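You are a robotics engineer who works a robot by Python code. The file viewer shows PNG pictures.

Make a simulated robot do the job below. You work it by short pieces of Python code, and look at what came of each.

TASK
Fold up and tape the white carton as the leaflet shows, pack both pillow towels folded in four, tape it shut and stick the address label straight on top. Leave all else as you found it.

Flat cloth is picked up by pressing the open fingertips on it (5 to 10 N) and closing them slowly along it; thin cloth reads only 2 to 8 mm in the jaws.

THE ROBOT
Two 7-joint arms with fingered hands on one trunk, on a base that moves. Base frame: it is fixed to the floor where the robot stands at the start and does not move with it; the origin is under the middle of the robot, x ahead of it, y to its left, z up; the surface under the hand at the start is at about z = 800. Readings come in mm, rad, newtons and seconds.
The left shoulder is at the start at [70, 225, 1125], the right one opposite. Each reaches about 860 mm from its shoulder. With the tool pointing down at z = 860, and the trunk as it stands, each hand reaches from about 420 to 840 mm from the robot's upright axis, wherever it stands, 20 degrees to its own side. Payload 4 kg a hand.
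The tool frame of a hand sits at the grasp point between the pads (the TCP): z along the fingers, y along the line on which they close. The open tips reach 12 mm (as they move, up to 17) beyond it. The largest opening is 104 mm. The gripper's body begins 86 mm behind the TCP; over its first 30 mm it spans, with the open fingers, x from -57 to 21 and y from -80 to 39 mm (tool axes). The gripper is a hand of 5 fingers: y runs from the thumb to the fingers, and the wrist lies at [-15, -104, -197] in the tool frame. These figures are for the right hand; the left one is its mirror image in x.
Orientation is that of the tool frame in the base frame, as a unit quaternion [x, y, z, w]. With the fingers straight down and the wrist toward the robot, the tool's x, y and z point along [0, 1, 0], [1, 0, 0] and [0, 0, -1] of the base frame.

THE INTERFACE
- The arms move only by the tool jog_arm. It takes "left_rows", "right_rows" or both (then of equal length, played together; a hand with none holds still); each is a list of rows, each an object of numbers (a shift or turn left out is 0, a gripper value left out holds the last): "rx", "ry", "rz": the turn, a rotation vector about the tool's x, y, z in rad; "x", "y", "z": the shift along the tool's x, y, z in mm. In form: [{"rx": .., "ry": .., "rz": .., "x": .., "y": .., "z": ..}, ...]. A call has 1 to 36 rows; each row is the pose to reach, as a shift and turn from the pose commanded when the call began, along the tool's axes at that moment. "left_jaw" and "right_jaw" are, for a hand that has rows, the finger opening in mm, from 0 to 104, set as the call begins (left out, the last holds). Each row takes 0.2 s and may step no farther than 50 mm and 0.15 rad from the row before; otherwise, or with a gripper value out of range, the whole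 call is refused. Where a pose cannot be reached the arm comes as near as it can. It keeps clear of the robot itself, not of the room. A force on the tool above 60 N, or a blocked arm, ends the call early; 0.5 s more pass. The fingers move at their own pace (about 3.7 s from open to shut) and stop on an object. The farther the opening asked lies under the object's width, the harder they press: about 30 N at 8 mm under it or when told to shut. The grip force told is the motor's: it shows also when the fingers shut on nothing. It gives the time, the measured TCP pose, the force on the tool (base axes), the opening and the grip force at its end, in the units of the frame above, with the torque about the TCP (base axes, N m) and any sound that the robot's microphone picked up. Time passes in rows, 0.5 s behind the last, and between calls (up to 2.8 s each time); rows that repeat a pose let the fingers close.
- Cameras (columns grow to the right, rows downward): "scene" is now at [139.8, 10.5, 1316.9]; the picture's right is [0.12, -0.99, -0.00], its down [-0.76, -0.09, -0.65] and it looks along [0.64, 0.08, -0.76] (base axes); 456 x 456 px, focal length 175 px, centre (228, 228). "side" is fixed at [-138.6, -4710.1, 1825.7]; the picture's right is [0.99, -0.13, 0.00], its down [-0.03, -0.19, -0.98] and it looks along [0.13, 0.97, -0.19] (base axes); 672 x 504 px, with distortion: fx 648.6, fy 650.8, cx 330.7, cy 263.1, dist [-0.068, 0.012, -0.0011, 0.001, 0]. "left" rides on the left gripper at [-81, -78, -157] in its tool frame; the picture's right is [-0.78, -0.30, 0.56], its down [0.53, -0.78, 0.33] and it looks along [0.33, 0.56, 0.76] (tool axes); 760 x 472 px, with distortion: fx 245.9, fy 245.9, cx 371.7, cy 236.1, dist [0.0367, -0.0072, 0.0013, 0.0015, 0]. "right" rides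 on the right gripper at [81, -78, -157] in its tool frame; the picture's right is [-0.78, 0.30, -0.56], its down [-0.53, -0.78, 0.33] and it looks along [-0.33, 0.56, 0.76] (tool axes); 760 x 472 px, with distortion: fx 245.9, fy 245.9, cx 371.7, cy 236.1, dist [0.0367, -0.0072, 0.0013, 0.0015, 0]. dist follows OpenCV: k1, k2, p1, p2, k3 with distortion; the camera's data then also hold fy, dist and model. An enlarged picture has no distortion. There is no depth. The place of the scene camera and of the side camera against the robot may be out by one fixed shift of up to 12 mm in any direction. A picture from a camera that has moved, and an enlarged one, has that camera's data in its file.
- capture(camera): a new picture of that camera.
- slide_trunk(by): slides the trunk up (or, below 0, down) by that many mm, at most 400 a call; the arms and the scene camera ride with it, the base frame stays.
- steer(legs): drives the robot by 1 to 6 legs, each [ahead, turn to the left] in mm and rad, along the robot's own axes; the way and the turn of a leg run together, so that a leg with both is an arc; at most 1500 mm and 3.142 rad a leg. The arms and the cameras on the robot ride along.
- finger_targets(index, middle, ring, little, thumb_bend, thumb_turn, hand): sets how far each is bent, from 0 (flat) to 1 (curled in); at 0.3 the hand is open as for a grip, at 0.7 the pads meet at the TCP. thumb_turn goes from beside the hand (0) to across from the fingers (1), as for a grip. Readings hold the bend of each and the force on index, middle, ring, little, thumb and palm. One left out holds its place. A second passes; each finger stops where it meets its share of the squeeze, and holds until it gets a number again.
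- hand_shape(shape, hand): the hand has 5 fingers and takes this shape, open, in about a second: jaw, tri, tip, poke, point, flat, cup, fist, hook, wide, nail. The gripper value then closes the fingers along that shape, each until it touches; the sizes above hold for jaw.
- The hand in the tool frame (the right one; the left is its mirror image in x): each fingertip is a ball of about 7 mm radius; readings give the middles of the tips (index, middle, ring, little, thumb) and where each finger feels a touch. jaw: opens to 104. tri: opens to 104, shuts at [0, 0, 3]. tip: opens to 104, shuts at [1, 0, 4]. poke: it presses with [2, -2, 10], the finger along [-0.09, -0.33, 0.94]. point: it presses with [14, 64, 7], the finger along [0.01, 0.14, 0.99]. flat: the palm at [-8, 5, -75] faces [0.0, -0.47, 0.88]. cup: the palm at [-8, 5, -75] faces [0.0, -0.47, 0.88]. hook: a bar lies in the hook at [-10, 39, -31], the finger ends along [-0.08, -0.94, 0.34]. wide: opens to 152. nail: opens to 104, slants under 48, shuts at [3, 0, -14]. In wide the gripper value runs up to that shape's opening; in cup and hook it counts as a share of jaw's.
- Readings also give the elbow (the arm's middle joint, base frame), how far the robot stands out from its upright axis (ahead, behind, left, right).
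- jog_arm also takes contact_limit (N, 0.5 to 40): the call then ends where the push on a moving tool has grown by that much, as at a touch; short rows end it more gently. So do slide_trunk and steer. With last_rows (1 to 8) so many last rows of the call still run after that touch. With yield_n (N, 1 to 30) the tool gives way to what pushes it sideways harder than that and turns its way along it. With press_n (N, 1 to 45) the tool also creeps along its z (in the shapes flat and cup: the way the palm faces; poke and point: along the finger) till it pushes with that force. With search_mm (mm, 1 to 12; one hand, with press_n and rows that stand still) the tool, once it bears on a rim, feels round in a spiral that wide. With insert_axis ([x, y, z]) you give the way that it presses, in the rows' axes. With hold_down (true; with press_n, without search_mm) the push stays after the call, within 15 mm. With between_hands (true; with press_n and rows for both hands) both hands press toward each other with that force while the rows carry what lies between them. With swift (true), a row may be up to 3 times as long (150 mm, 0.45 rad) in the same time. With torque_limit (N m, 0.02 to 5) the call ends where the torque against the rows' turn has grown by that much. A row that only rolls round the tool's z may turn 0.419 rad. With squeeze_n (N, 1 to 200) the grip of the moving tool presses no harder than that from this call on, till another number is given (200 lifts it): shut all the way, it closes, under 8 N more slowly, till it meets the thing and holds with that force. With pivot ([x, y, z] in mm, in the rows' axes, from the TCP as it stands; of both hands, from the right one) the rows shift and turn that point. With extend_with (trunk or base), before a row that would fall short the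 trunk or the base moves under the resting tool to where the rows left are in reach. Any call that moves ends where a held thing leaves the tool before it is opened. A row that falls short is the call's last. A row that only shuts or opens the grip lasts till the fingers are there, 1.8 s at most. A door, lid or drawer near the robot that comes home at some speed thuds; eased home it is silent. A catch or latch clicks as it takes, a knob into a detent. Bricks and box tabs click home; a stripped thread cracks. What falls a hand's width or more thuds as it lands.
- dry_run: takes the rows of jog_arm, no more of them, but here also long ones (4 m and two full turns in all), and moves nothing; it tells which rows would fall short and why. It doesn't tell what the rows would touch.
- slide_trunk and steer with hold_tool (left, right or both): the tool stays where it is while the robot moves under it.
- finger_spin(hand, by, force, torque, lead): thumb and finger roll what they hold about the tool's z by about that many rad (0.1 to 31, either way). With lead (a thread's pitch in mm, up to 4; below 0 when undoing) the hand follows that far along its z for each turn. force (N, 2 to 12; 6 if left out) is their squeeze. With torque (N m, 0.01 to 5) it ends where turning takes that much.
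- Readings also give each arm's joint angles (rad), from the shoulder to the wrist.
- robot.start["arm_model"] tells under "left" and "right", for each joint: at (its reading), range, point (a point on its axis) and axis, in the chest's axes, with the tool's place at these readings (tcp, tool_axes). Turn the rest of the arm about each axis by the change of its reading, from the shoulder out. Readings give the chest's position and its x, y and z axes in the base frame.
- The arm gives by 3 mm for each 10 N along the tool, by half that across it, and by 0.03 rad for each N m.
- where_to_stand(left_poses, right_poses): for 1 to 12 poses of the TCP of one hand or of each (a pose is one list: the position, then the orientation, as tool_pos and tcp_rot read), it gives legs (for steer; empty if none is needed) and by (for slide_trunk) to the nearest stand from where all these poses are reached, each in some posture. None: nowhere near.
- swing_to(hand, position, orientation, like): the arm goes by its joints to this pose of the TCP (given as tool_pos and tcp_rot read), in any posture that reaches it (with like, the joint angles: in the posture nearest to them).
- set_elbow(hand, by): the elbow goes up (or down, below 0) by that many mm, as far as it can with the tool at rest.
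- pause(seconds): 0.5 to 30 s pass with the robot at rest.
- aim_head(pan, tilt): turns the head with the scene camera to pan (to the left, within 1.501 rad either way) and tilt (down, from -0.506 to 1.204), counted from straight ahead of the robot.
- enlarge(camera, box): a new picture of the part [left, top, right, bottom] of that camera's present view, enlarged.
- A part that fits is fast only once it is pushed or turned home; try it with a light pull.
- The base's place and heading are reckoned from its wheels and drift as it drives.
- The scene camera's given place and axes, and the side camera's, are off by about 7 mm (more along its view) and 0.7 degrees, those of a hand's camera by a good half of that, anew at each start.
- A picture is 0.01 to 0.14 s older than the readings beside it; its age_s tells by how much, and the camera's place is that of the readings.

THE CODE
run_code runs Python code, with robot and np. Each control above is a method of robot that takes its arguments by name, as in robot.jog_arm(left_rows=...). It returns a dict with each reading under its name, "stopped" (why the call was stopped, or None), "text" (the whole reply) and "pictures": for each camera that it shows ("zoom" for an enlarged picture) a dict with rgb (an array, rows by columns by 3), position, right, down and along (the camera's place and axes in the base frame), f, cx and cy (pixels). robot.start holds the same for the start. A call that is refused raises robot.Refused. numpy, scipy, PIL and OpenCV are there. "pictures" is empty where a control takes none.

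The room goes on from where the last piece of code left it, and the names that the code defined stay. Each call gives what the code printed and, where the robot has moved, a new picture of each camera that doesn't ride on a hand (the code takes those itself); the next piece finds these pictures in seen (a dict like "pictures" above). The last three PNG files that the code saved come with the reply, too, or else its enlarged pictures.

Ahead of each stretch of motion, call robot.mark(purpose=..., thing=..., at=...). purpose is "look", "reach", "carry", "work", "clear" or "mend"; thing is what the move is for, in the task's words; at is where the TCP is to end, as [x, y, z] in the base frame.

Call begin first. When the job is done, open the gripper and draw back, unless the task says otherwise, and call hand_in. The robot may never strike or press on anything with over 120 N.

Request:
begin()

```text
The code runs in /workdir/runs/start0.
t: 0.0
left_tool_pos: [548.2, 202.5, 1095.1]
left_tcp_rot: [0.707, 0.707, 0.0, 0.0]
left_contact_force: [0.0, 0.0, 0.0]
left_wrist_torque: [0.0, 0.0, 0.0]
left_finger_gap: 103.7
left_gripper_force: 0.1
left_shape: jaw
left_bend: [0.3, 0.3, 0.3, 0.3, 0.3, 0.97]
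left_finger forces: [0.0, 0.1, 0.1, 0.1, 0.0, 0.0]
left_fingertips: [[-5.9, 57.7, 3.0], [10.9, 58.9, 4.6], [27.9, 59.6, 0.9], [43.4, 56.6, -19.2], [-0.1, -58.9, 1.8]]
left_joint angles: [1.641, 0.829, -1.115, 1.881, 1.213, -1.691, 0.942]
left_elbow: [305.0, 456.0, 1150.0]
right_tool_pos: [442.1, -546.6, 966.0]
right_tcp_rot: [0.707, 0.707, -0.001, -0.001]
right_contact_force: [0.0, 0.0, 0.0]
right_wrist_torque: [0.0, 0.0, 0.0]
right_finger_gap: 103.7
right_gripper_force: 0.1
right_shape: jaw
right_bend: [0.3, 0.3, 0.3, 0.3, 0.3, 0.97]
right_finger forces: [0.0, 0.1, 0.0, 0.0, 0.1, 0.1]
right_fingertips: [[5.1, 57.4, 3.0], [-10.9, 59.2, 3.8], [-28.1, 58.5, -0.2], [-43.1, 56.6, -19.6], [-0.2, -59.4, 2.0]]
right_joint angles: [0.04, 1.072, 0.604, 1.791, 1.162, -1.6, -0.075]
right_elbow: [92.0, -520.0, 978.0]
trunk travel left (down, up): [-620.0, 320.0]
robot x, y, heading: [-1.6, -3.2, -0.001]
stands out: [620.0, 270.0, 530.0, 610.0]
chest position: [0.2, -0.1, 1124.9]
chest axes: [[1.0, 0.0, -0.0001], [0.0, 1.0, 0.0001], [0.0001, -0.0001, 1.0]]
head pan, tilt: [0.119, 0.869]
at 0 s; pictures: scene, side
```

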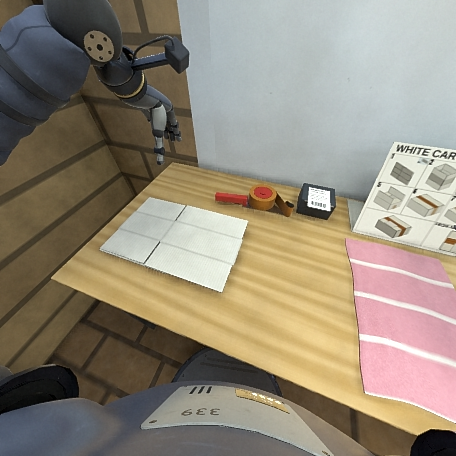

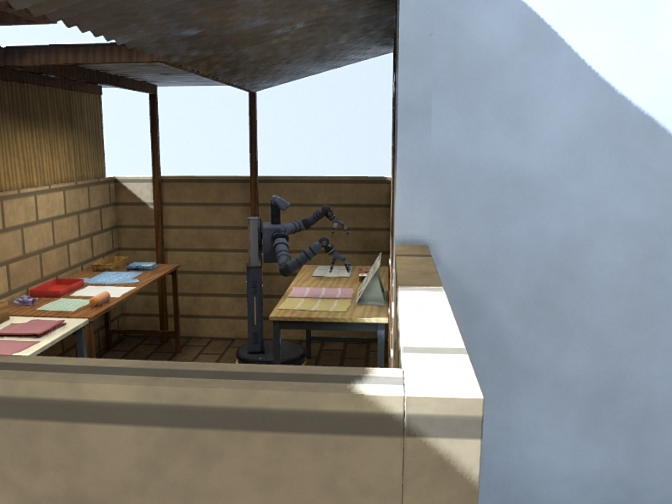

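```python
print(robot.start.keys())
print(robot.start['text'])
print(robot.start['arm_model'])
from PIL import Image
def save(p,name):
    Image.fromarray(p['rgb']).save(name)
r=robot.enlarge(camera='scene',box=[340,130,456,260]); save(r['pictures']['zoom'],'a.png'); print({k:v for k,v in r['pictures']['zoom'].items() if k!='rgb'}, r['pictures']['zoom']['rgb'].shape)
r=robot.enlarge(camera='scene',box=[200,150,350,240]); save(r['pictures']['zoom'],'b.png')
r=robot.enlarge(camera='scene',box=[90,170,260,310]); save(r['pictures']['zoom'],'c.png')
```

```text
dict_keys(['stopped', 'text', 't', 'left_tool_pos', 'left_tcp_rot', 'left_contact_force', 'left_wrist_torque', 'left_finger_gap', 'left_gripper_force', 'left_shape', 'left_bend', 'left_finger forces', 'left_fingertips', 'left_joint angles', 'left_elbow', 'right_tool_pos', 'right_tcp_rot', 'right_contact_force', 'right_wrist_torque', 'right_finger_gap', 'right_gripper_force', 'right_shape', 'right_bend', 'right_finger forces', 'right_fingertips', 'right_joint angles', 'right_elbow', 'trunk travel left (down, up)', 'robot x, y, heading', 'stands out', 'chest position', 'chest axes', 'head pan, tilt', 'pictures', 'arm_model'])
t: 0.0
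left_tool_pos: [548.2, 202.5, 1095.1]
left_tcp_rot: [0.707, 0.707, 0.0, 0.0]
left_contact_force: [0.0, 0.0, 0.0]
left_wrist_torque: [0.0, 0.0, 0.0]
left_finger_gap: 103.7
left_gripper_force: 0.1
left_shape: jaw
left_bend: [0.3, 0.3, 0.3, 0.3, 0.3, 0.97]
left_finger forces: [0.0, 0.1, 0.1, 0.1, 0.0, 0.0]
left_fingertips: [[-5.9, 57.7, 3.0], [10.9, 58.9, 4.6], [27.9, 59.6, 0.9], [43.4, 56.6, -19.2], [-0.1, -58.9, 1.8]]
left_joint angles: [1.641, 0.829, -1.115, 1.881, 1.213, -1.691, 0.942]
left_elbow: [305.0, 456.0, 1150.0]
right_tool_pos: [442.1, -546.6, 966.0]
right_tcp_rot: [0.707, 0.707, -0.001, -0.001]
right_contact_force: [0.0, 0.0, 0.0]
right_wrist_torque: [0.0, 0.0, 0.0]
right_finger_gap: 103.7
right_gripper_force: 0.1
right_shape: jaw
right_bend: [0.3, 0.3, 0.3, 0.3, 0.3, 0.97]
right_finger forces: [0.0, 0.1, 0.0, 0.0, 0.1, 0.1]
right_fingertips: [[5.1, 57.4, 3.0], [-10.9, 59.2, 3.8], [-28.1, 58.5, -0.2], [-43.1, 56.6, -19.6], [-0.2, -59.4, 2.0]]
right_joint angles: [0.04, 1.072, 0.604, 1.791, 1.162, -1.6, -0.075]
right_elbow: [92.0, -520.0, 978.0]
trunk travel left (down, up): [-620.0, 320.0]
robot x, y, heading: [-1.6, -3.2, -0.001]
stands out: [620.0, 270.0, 530.0, 610.0]
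chest position: [0.2, -0.1, 1124.9]
chest axes: [[1.0, 0.0, -0.0001], [0.0, 1.0, 0.0001], [0.0001, -0.0001, 1.0]]
head pan, tilt: [0.119, 0.869]
{'left': {'at': [1.64009, 0.82973, -1.11561, 1.88216, 1.21318, -1.69087, 0.94265], 'range': [[-1.15192, 2.96706], [-0.40143, 2.56563], [-2.56563, 2.56563], [0.03491, 2.51327], [-2.86234, 2.86234], [-2.00713, 2.00713], [-3.00197, 3.00197]], 'point': [[69.9, 155.1, 0.1], [69.9, 225.1, 0.1], [136.5, 298.1, 4.7], [304.7, 456.4, 25.2], [360.5, 387.1, 73.4], [443.5, 217.8, 167.6], [476.6, 217.8, 123.7]], 'axis': [[0.0, -1.0, 0.0001], [-0.0693, 0.0001, 0.9976], [-0.6735, -0.7377, -0.0467], [0.3858, -0.2969, -0.8735], [-0.3939, 0.8031, -0.447], [-0.6464, -0.5878, -0.4865], [-0.6015, 0.0003, 0.7989]], 'slides': [False, False, False, False, False, False, False], 'tcp': [547.9, 202.7, -29.7], 'tool_axes': [[0.0, 1.0, -0.0004], [1.0, 0.0, -0.0004], [-0.0004, -0.0004, -1.0]]}, 'right': {'at': [0.03962, 1.07181, 0.60371, 1.79018, 1.16221, -1.59977, -0.07435], 'range': [[-1.15192, 2.96706], [-0.40143, 2.56563], [-2.56563, 2.56563], [0.03491, 2.51327], [-2.86234, 2.86234], [-2.00713, 2.00713], [-3.00197, 3.00197]], 'point': [[69.9, -154.9, 0.1], [69.9, -224.9, 0.1], [71.7, -311.8, -47.2], [92.2, -520.1, -147.1], [173.4, -545.8, -92.4], [337.7, -561.4, 38.8], [370.7, -561.4, -5.2]], 'axis': [[0.0, -1.0, 0.0001], [-0.9992, 0.0, -0.0397], [0.019, -0.8781, -0.4781], [-0.596, -0.3939, 0.6998], [0.7794, -0.074, 0.6221], [-0.0595, -0.9973, -0.0441], [0.6008, -0.0005, -0.7994]], 'slides': [False, False, False, False, False, False, False], 'tcp': [441.9, -546.5, -158.6], 'tool_axes': [[0.0, 1.0, -0.0006], [1.0, 0.0, -0.0012], [-0.0012, -0.0006, -1.0]]}}
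{'position': array([ 139.8,   10.5, 1316.9]), 'right': array([ 1.182e-01, -9.930e-01, -1.000e-04]), 'down': array([-0.7587, -0.0902, -0.6451]), 'along': array([ 0.6406,  0.0763, -0.7641]), 'f': 612.9, 'cx': -343.8, 'cy': 343.8, 'age_s': 0.02} (456, 456, 3)
at 0 s; pictures: a.png, b.png, c.png
```

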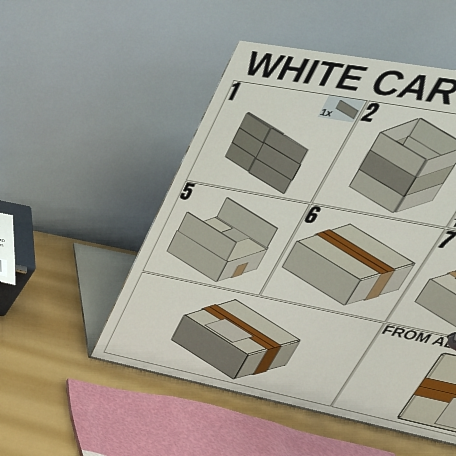

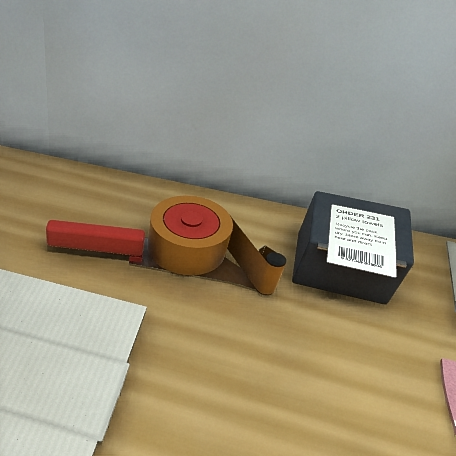

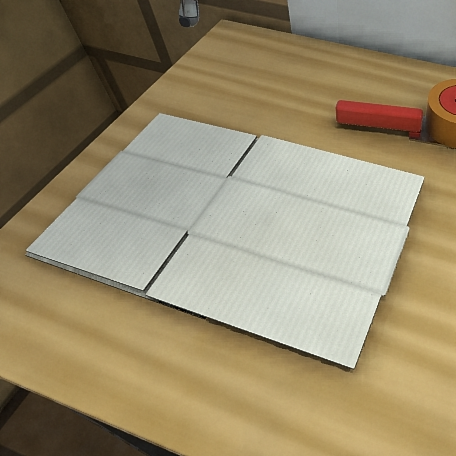

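```python
P0=robot.start['pictures']['scene']
S={}
S['scene0']=P0
S['z_carton0']=r['pictures']['zoom']
for c in ['left','right']:
    r=robot.capture(camera=c); S[c+'0']=r['pictures'][c]; save(r['pictures'][c],c+'.png')
robot.mark(purpose='look',thing='leaflet',at=[442,-547,966])
r=robot.aim_head(pan=-0.65,tilt=0.7)
print(r['text'])
```

```text
t: 1.5
left_tool_pos: [548.2, 202.5, 1095.0]
left_tcp_rot: [0.707, 0.707, 0.0, 0.0]
left_contact_force: [0.0, 0.0, -0.2]
left_wrist_torque: [0.0, -0.02, 0.0]
left_finger_gap: 103.7
left_gripper_force: 0.1
left_shape: jaw
left_bend: [0.3, 0.3, 0.3, 0.3, 0.3, 0.97]
left_finger forces: [0.0, 0.0, 0.1, 0.0, 0.0, 0.0]
left_fingertips: [[-5.9, 57.7, 3.0], [10.9, 58.9, 4.6], [27.9, 59.6, 0.9], [43.4, 56.6, -19.2], [-0.1, -58.9, 1.8]]
left_joint angles: [1.641, 0.829, -1.115, 1.881, 1.213, -1.691, 0.942]
left_elbow: [305.0, 456.0, 1150.0]
right_tool_pos: [442.1, -546.7, 966.0]
right_tcp_rot: [0.707, 0.707, -0.001, -0.001]
right_contact_force: [0.1, 0.0, 0.0]
right_wrist_torque: [0.0, 0.0, -0.01]
right_finger_gap: 103.7
right_gripper_force: 0.1
right_shape: jaw
right_bend: [0.3, 0.3, 0.3, 0.3, 0.3, 0.97]
right_finger forces: [0.0, 0.0, 0.0, 0.1, 0.1, 0.1]
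right_fingertips: [[5.1, 57.4, 3.0], [-10.9, 59.2, 3.8], [-28.1, 58.5, -0.2], [-43.1, 56.6, -19.6], [-0.2, -59.4, 2.0]]
right_joint angles: [0.04, 1.072, 0.604, 1.791, 1.162, -1.6, -0.075]
right_elbow: [92.0, -520.0, 978.0]
trunk travel left (down, up): [-620.0, 320.0]
robot x, y, heading: [-1.6, -3.2, -0.001]
stands out: [620.0, 270.0, 530.0, 610.0]
chest position: [0.2, -0.1, 1124.9]
chest axes: [[1.0, 0.0, -0.0001], [0.0, 1.0, 0.0001], [0.0001, -0.0001, 1.0]]
head pan, tilt: [-0.649, 0.7]
at 2 s; pictures: scene, side, left.png, right.png
```

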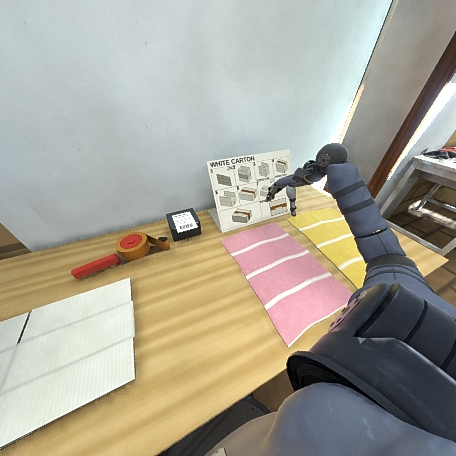

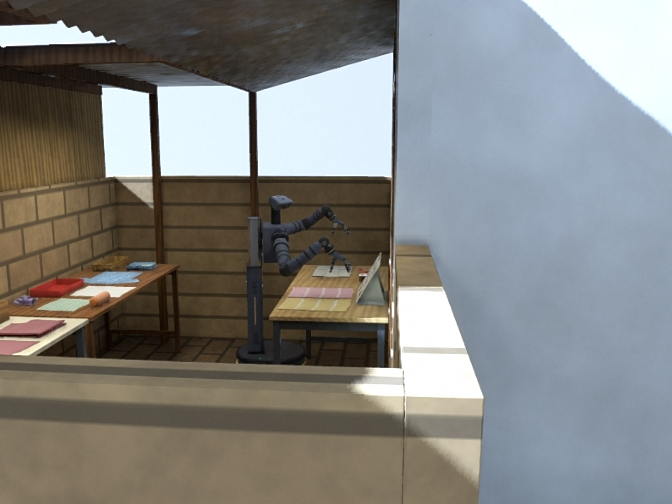

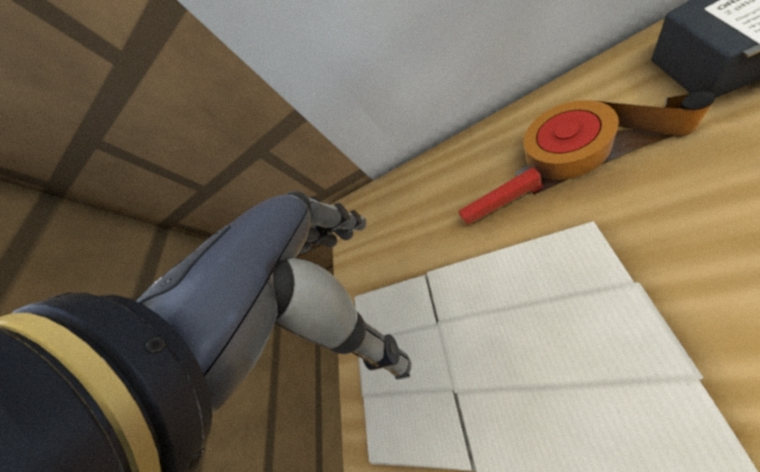

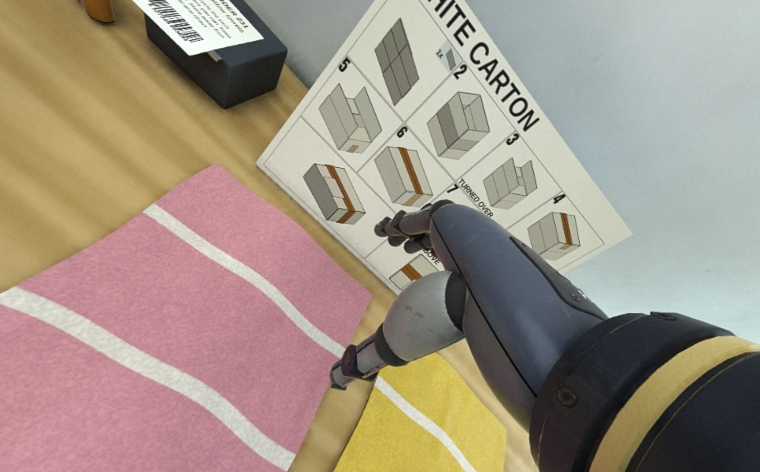

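```python
S['scene1']=seen['scene']
r=robot.enlarge(camera='scene',box=[200,140,300,240]); save(r['pictures']['zoom'],'a.png'); S['z_leaf']=r['pictures']['zoom']
r=robot.enlarge(camera='right',box=[380,60,640,280]); save(r['pictures']['zoom'],'b.png'); S['z_leaf_r1']=r['pictures']['zoom']
r=robot.enlarge(camera='right',box=[250,0,500,300]); save(r['pictures']['zoom'],'c.png'); S['z_leaf_r2']=r['pictures']['zoom']
```

```text
at 2 s; pictures: a.png, b.png, c.png
```

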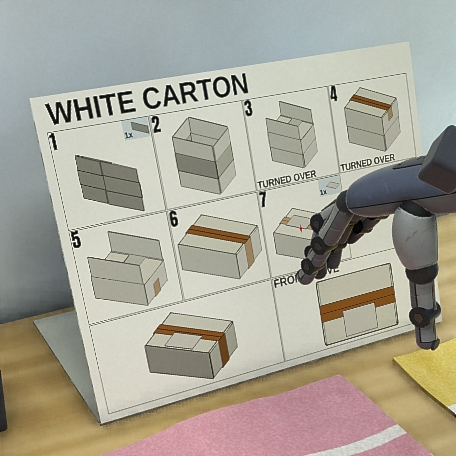

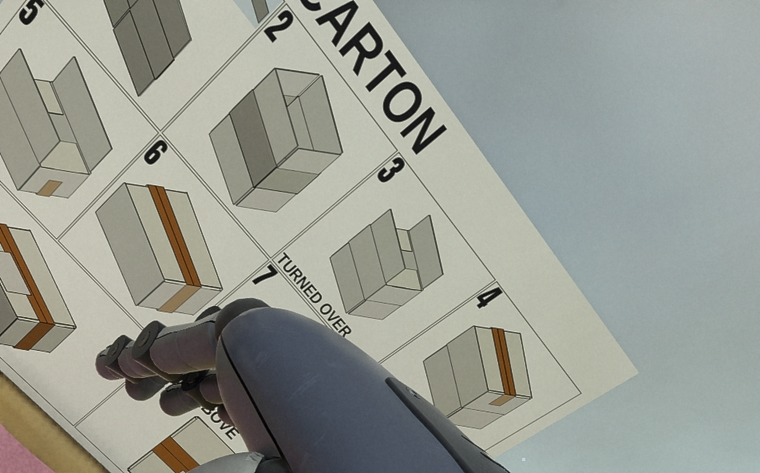

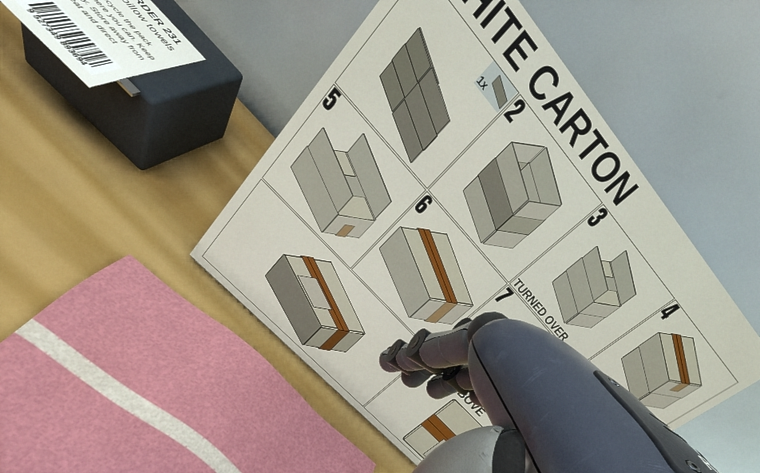

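```python
import cv2
def zoom(cam,box,name=None,scale=1):
    r=robot.enlarge(camera=cam,box=[int(b) for b in box]); p=r['pictures']['zoom']
    if name:
        im=p['rgb']
        if scale!=1: im=cv2.resize(im,None,fx=scale,fy=scale,interpolation=cv2.INTER_CUBIC)
        Image.fromarray(im).save(name)
    return p
zoom('scene',[205,150,260,205],'a.png',2)
zoom('scene',[245,148,300,203],'b.png',2)
zoom('scene',[222,170,292,235],'c.png',2)
```

```text
at 2 s; pictures: a.png, b.png, c.png
```

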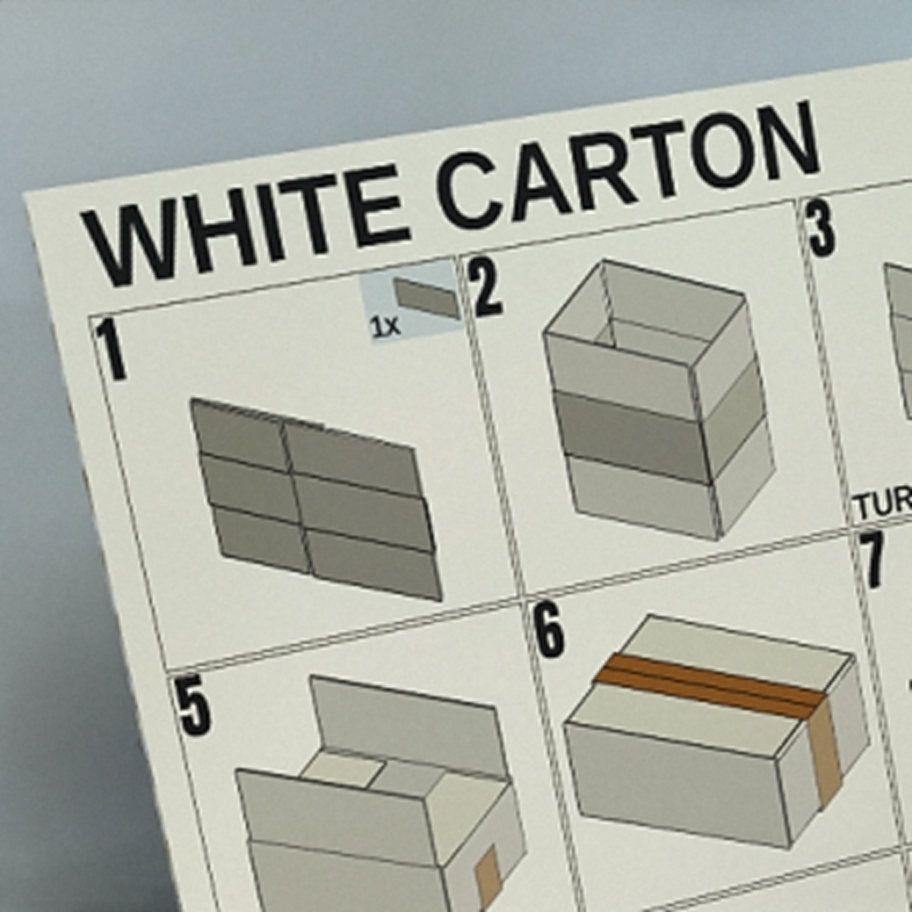

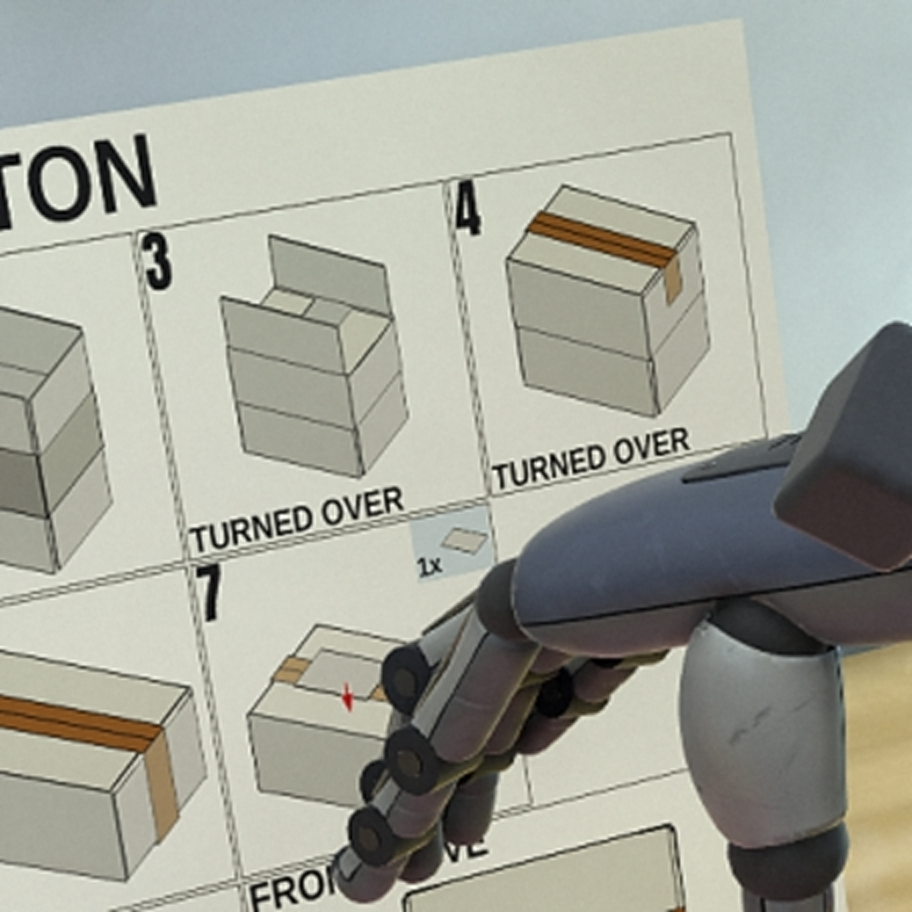

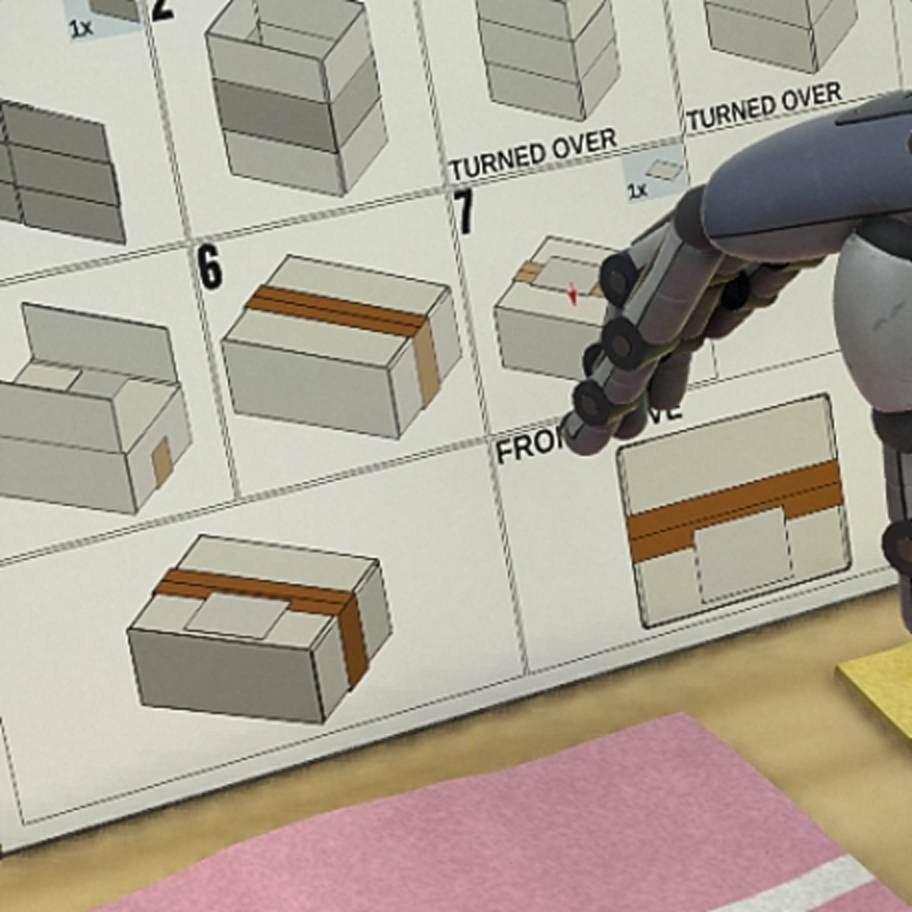

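```python
from scipy.spatial.transform import Rotation as Rot
np.set_printoptions(precision=1,suppress=True)
def ray(p,u,v):
    fx=p['f']; fy=p.get('fy',fx)
    if p.get('dist') is not None and np.any(p['dist']):
        K=np.array([[fx,0,p['cx']],[0,fy,p['cy']],[0,0,1.]])
        x,y=cv2.undistortPoints(np.array([[[u,v]]],float),K,np.array(p['dist'],float))[0,0]
    else:
        x=(u-p['cx'])/fx; y=(v-p['cy'])/fy
    d=np.array(p['along'])+x*np.array(p['right'])+y*np.array(p['down'])
    return np.array(p['position'],float),d/np.linalg.norm(d)
def onz(p,u,v,z=800):
    o,d=ray(p,u,v); return o+d*(z-o[2])/d[2]
def onplane(p,u,v,p0,n):
    o,d=ray(p,u,v); n=np.array(n,float); return o+d*np.dot(np.array(p0)-o,n)/np.dot(d,n)
def proj(p,X):
    X=np.atleast_2d(np.array(X,float))-np.array(p['position'])
    c=np.stack([X@np.array(p['right']),X@np.array(p['down']),X@np.array(p['along'])],1)
    fx=p['f']; fy=p.get('fy',fx)
    K=np.array([[fx,0,p['cx']],[0,fy,p['cy']],[0,0,1.]])
    d=np.array(p['dist'],float) if p.get('dist') is not None else np.zeros(5)
    return cv2.projectPoints(c,np.zeros(3),np.zeros(3),K,d)[0][:,0]
def tri(*obs):
    A=np.zeros((3,3));b=np.zeros(3);rs=[]
    for p,u,v in obs:
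        o,d=ray(p,u,v); M=np.eye(3)-np.outer(d,d); A+=M;b+=M@o; rs.append((o,M))
    X=np.linalg.solve(A,b)
    return X,[round(float(np.linalg.norm(M@(X-o))),1) for o,M in rs]
def ortho(p,x0,x1,y0,y1,z=800,s=1.0,name=None,grid=50):
    # top view: image up=+x, left=+y
    xs=np.arange(x1,x0,-1/s); ys=np.arange(y1,y0,-1/s)
    X,Y=np.meshgrid(xs,ys,indexing='ij')
    pts=np.stack([X.ravel(),Y.ravel(),np.full(X.size,z)],1)
    c=pts-np.array(p['position']); cz=c@np.array(p['along'])
    x=(c@np.array(p['right']))/cz; y=(c@np.array(p['down']))/cz
    if p.get('dist') is not None:
        k1,k2,p1,p2,k3=p['dist']; r2=x*x+y*y; k=1+k1*r2+k2*r2*r2+k3*r2**3
        x,y=x*k+2*p1*x*y+p2*(r2+2*x*x), y*k+p1*(r2+2*y*y)+2*p2*x*y
        x[r2>4]=-99
    u=(x*p['f']+p['cx']); v=(y*p.get('fy',p['f'])+p['cy']); u[cz<=0]=-99
    im=cv2.remap(p['rgb'],u.reshape(X.shape).astype(np.float32),v.reshape(X.shape).astype(np.float32),cv2.INTER_CUBIC)
    im=np.ascontiguousarray(im)
    if grid:
        for gx in np.arange(np.ceil(x0/grid)*grid,x1,grid):
            r_=int((x1-gx)*s); im[r_:r_+1,::3]=(0,0,255); cv2.putText(im,str(int(gx)),(2,r_-2),0,0.4,(0,0,255),1)
        for gy in np.arange(np.ceil(y0/grid)*grid,y1,grid):
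            c_=int((y1-gy)*s); im[::3,c_:c_+1]=(0,0,255); cv2.putText(im,str(int(gy)),(c_+2,12),0,0.4,(0,0,255),1)
    if name: Image.fromarray(im).save(name)
    return im
ortho(S['scene0'],200,950,-600,700,800,0.9,'a.png',100)
ortho(S['scene1'],200,950,-1200,300,800,0.8,'b.png',100)
ortho(S['left0'],200,950,-300,700,800,1.0,'c.png',100)
print({k:v for k,v in S['left0'].items() if k!='rgb'})
```

```text
{'position': array([ 469.5,  121.8, 1252.1]), 'right': array([-0.3, -0.8, -0.6]), 'down': array([-0.8,  0.5, -0.3]), 'along': array([ 0.6,  0.3, -0.8]), 'f': 245.9, 'cx': 371.7, 'cy': 236.1, 'fy': 245.9, 'dist': array([ 0., -0.,  0.,  0.,  0.]), 'model': 'radial', 'age_s': 0.043}
at 2 s; pictures: a.png, b.png, c.png
```

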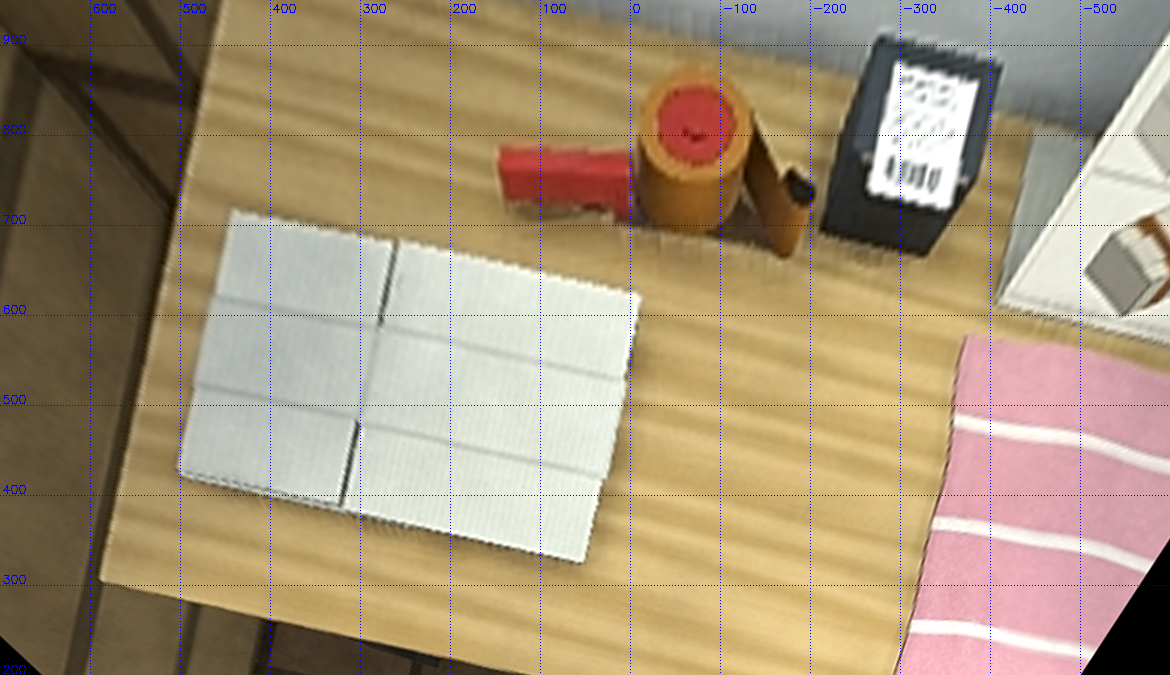

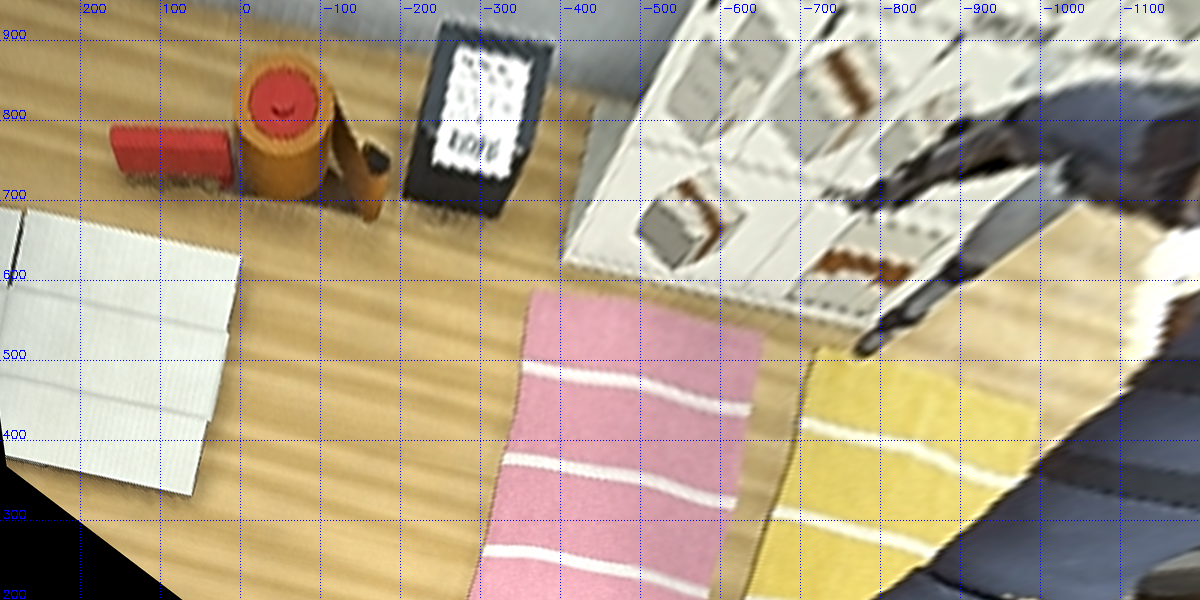

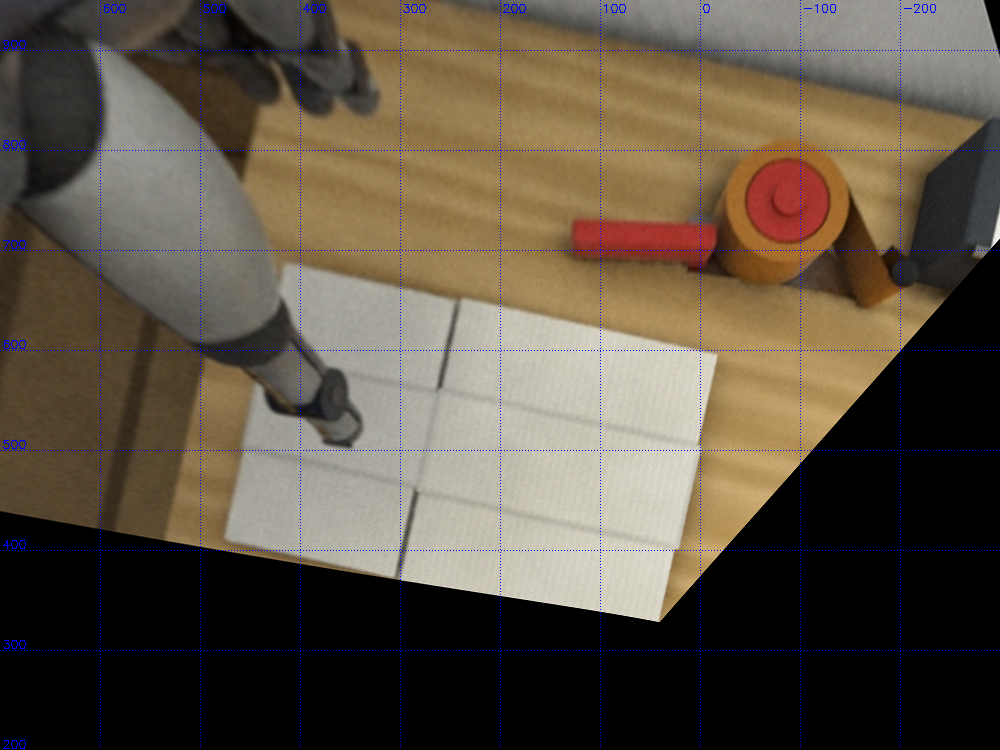

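```python
import time
S['z_gunL']=zoom('left',[450,60,730,240],'a.png',1.5)
S['z_gunL2']=zoom('left',[610,70,730,150],'b.png',1.5)
S['z_gunS']=zoom('scene',[110,205,180,275],'c.png',2)
```

```text
at 2 s; pictures: a.png, b.png, c.png
```

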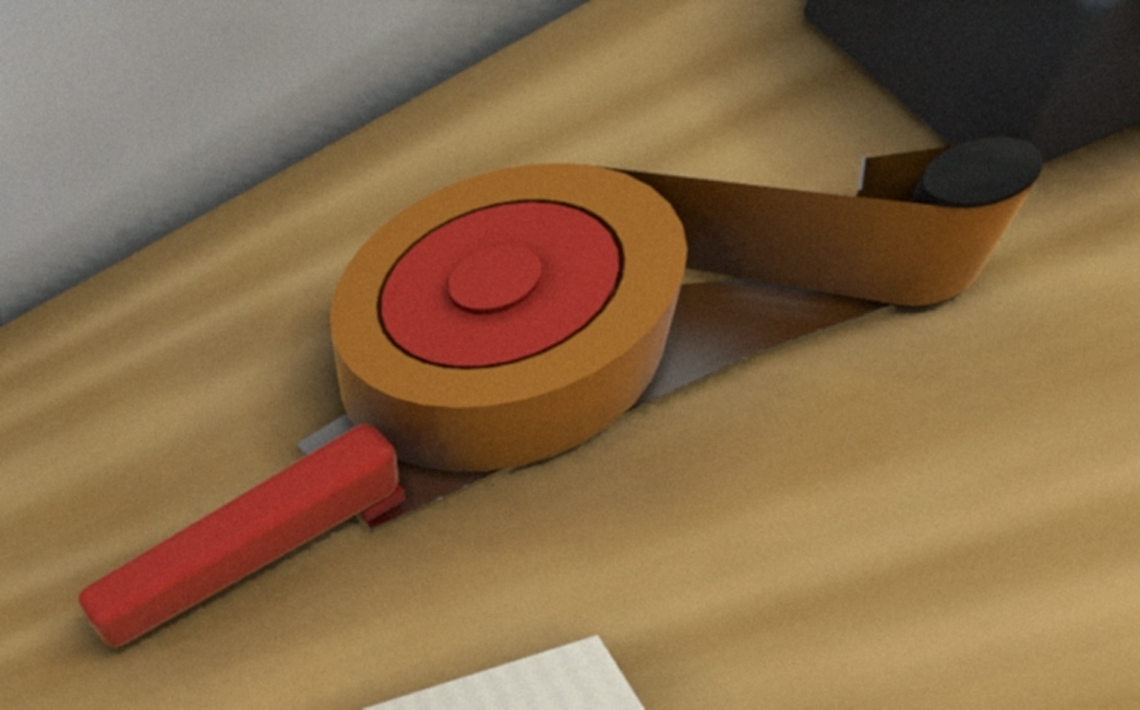

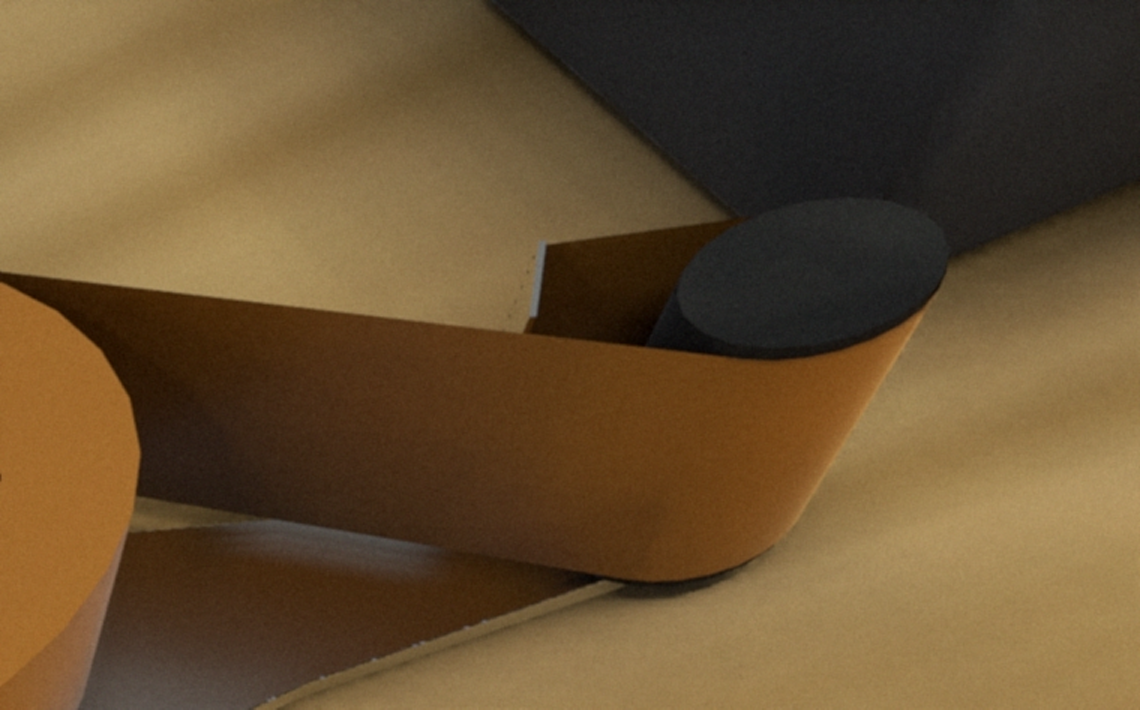

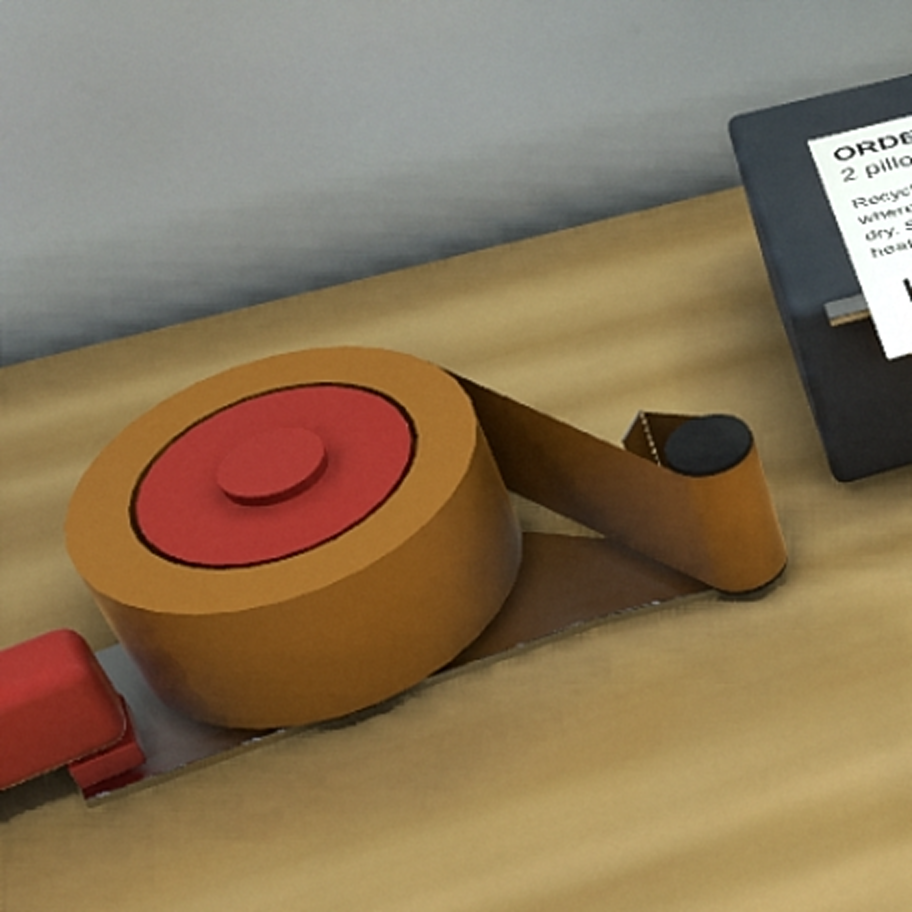

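```python
S['z_labS1']=zoom('scene',[150,190,220,260],'a.png',2)
S['z_cartS1']=zoom('scene',[0,270,170,440],'b.png',2)
S['z_side']=zoom('side',[270,245,400,330],'c.png',1.6)
S['z_towS1']=zoom('scene',[210,195,380,365])
S['z_labR']=zoom('right',[70,0,300,120])
```

```text
at 2 s; pictures: a.png, b.png, c.png
```

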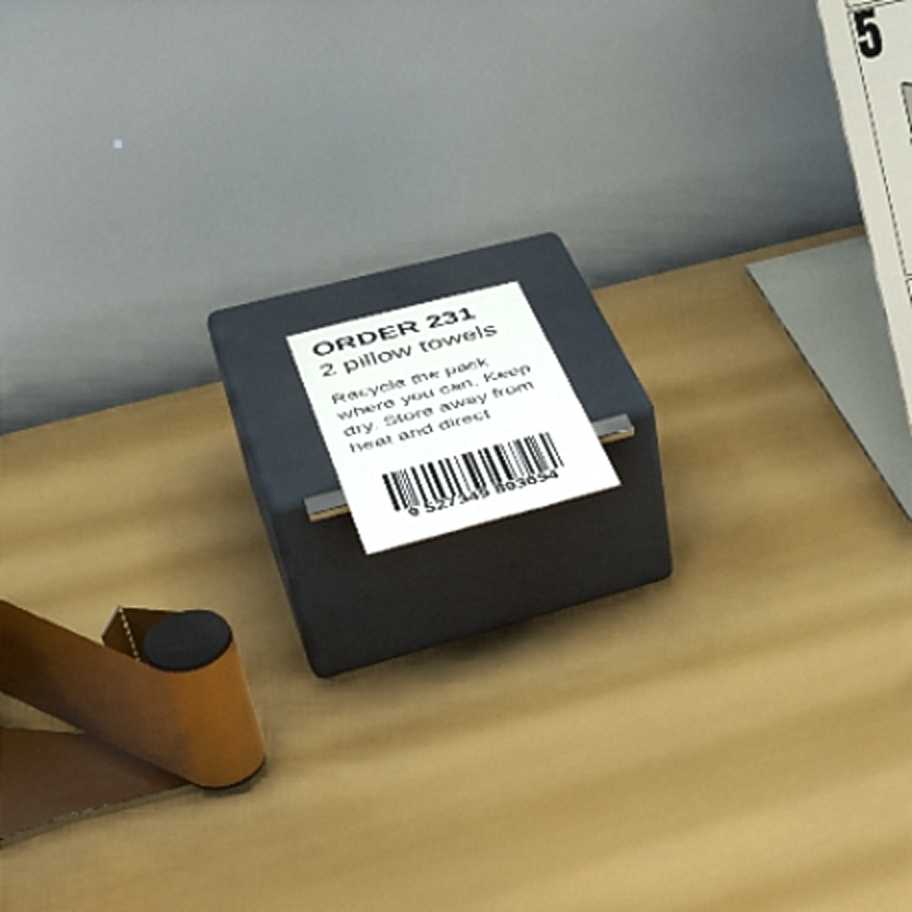

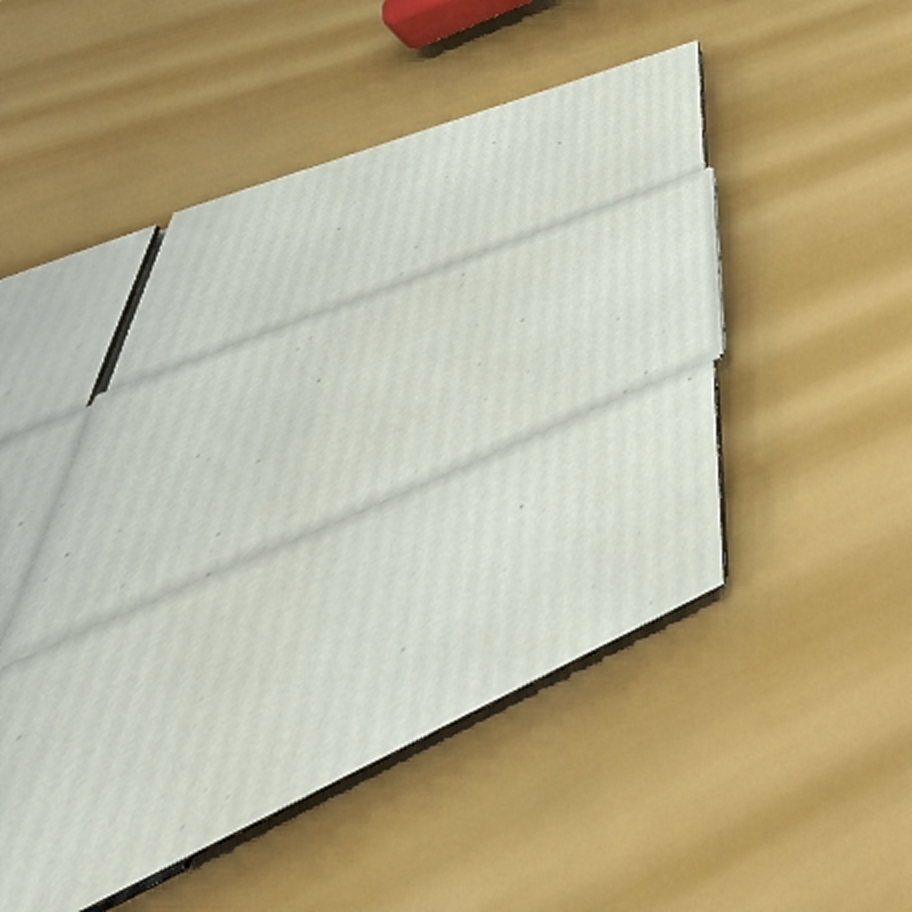

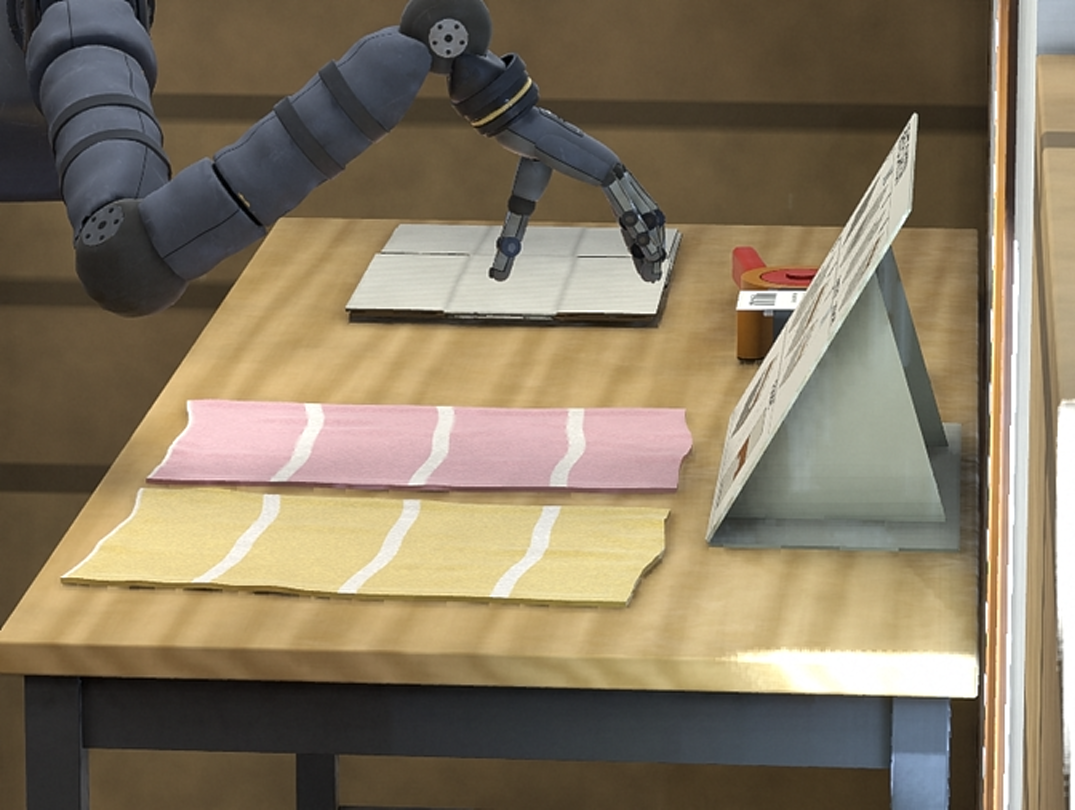

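```python
S['z_cartL']=zoom('left',[340,200,760,472],'a.png',1.5)
S['z_side2']=zoom('side',[305,262,365,294],'b.png',1.6)
Image.fromarray(cv2.resize(S['z_carton0']['rgb'],None,fx=2.5,fy=2.5,interpolation=cv2.INTER_CUBIC)).save('c.png')
```

```text
at 2 s; pictures: a.png, b.png, c.png
```

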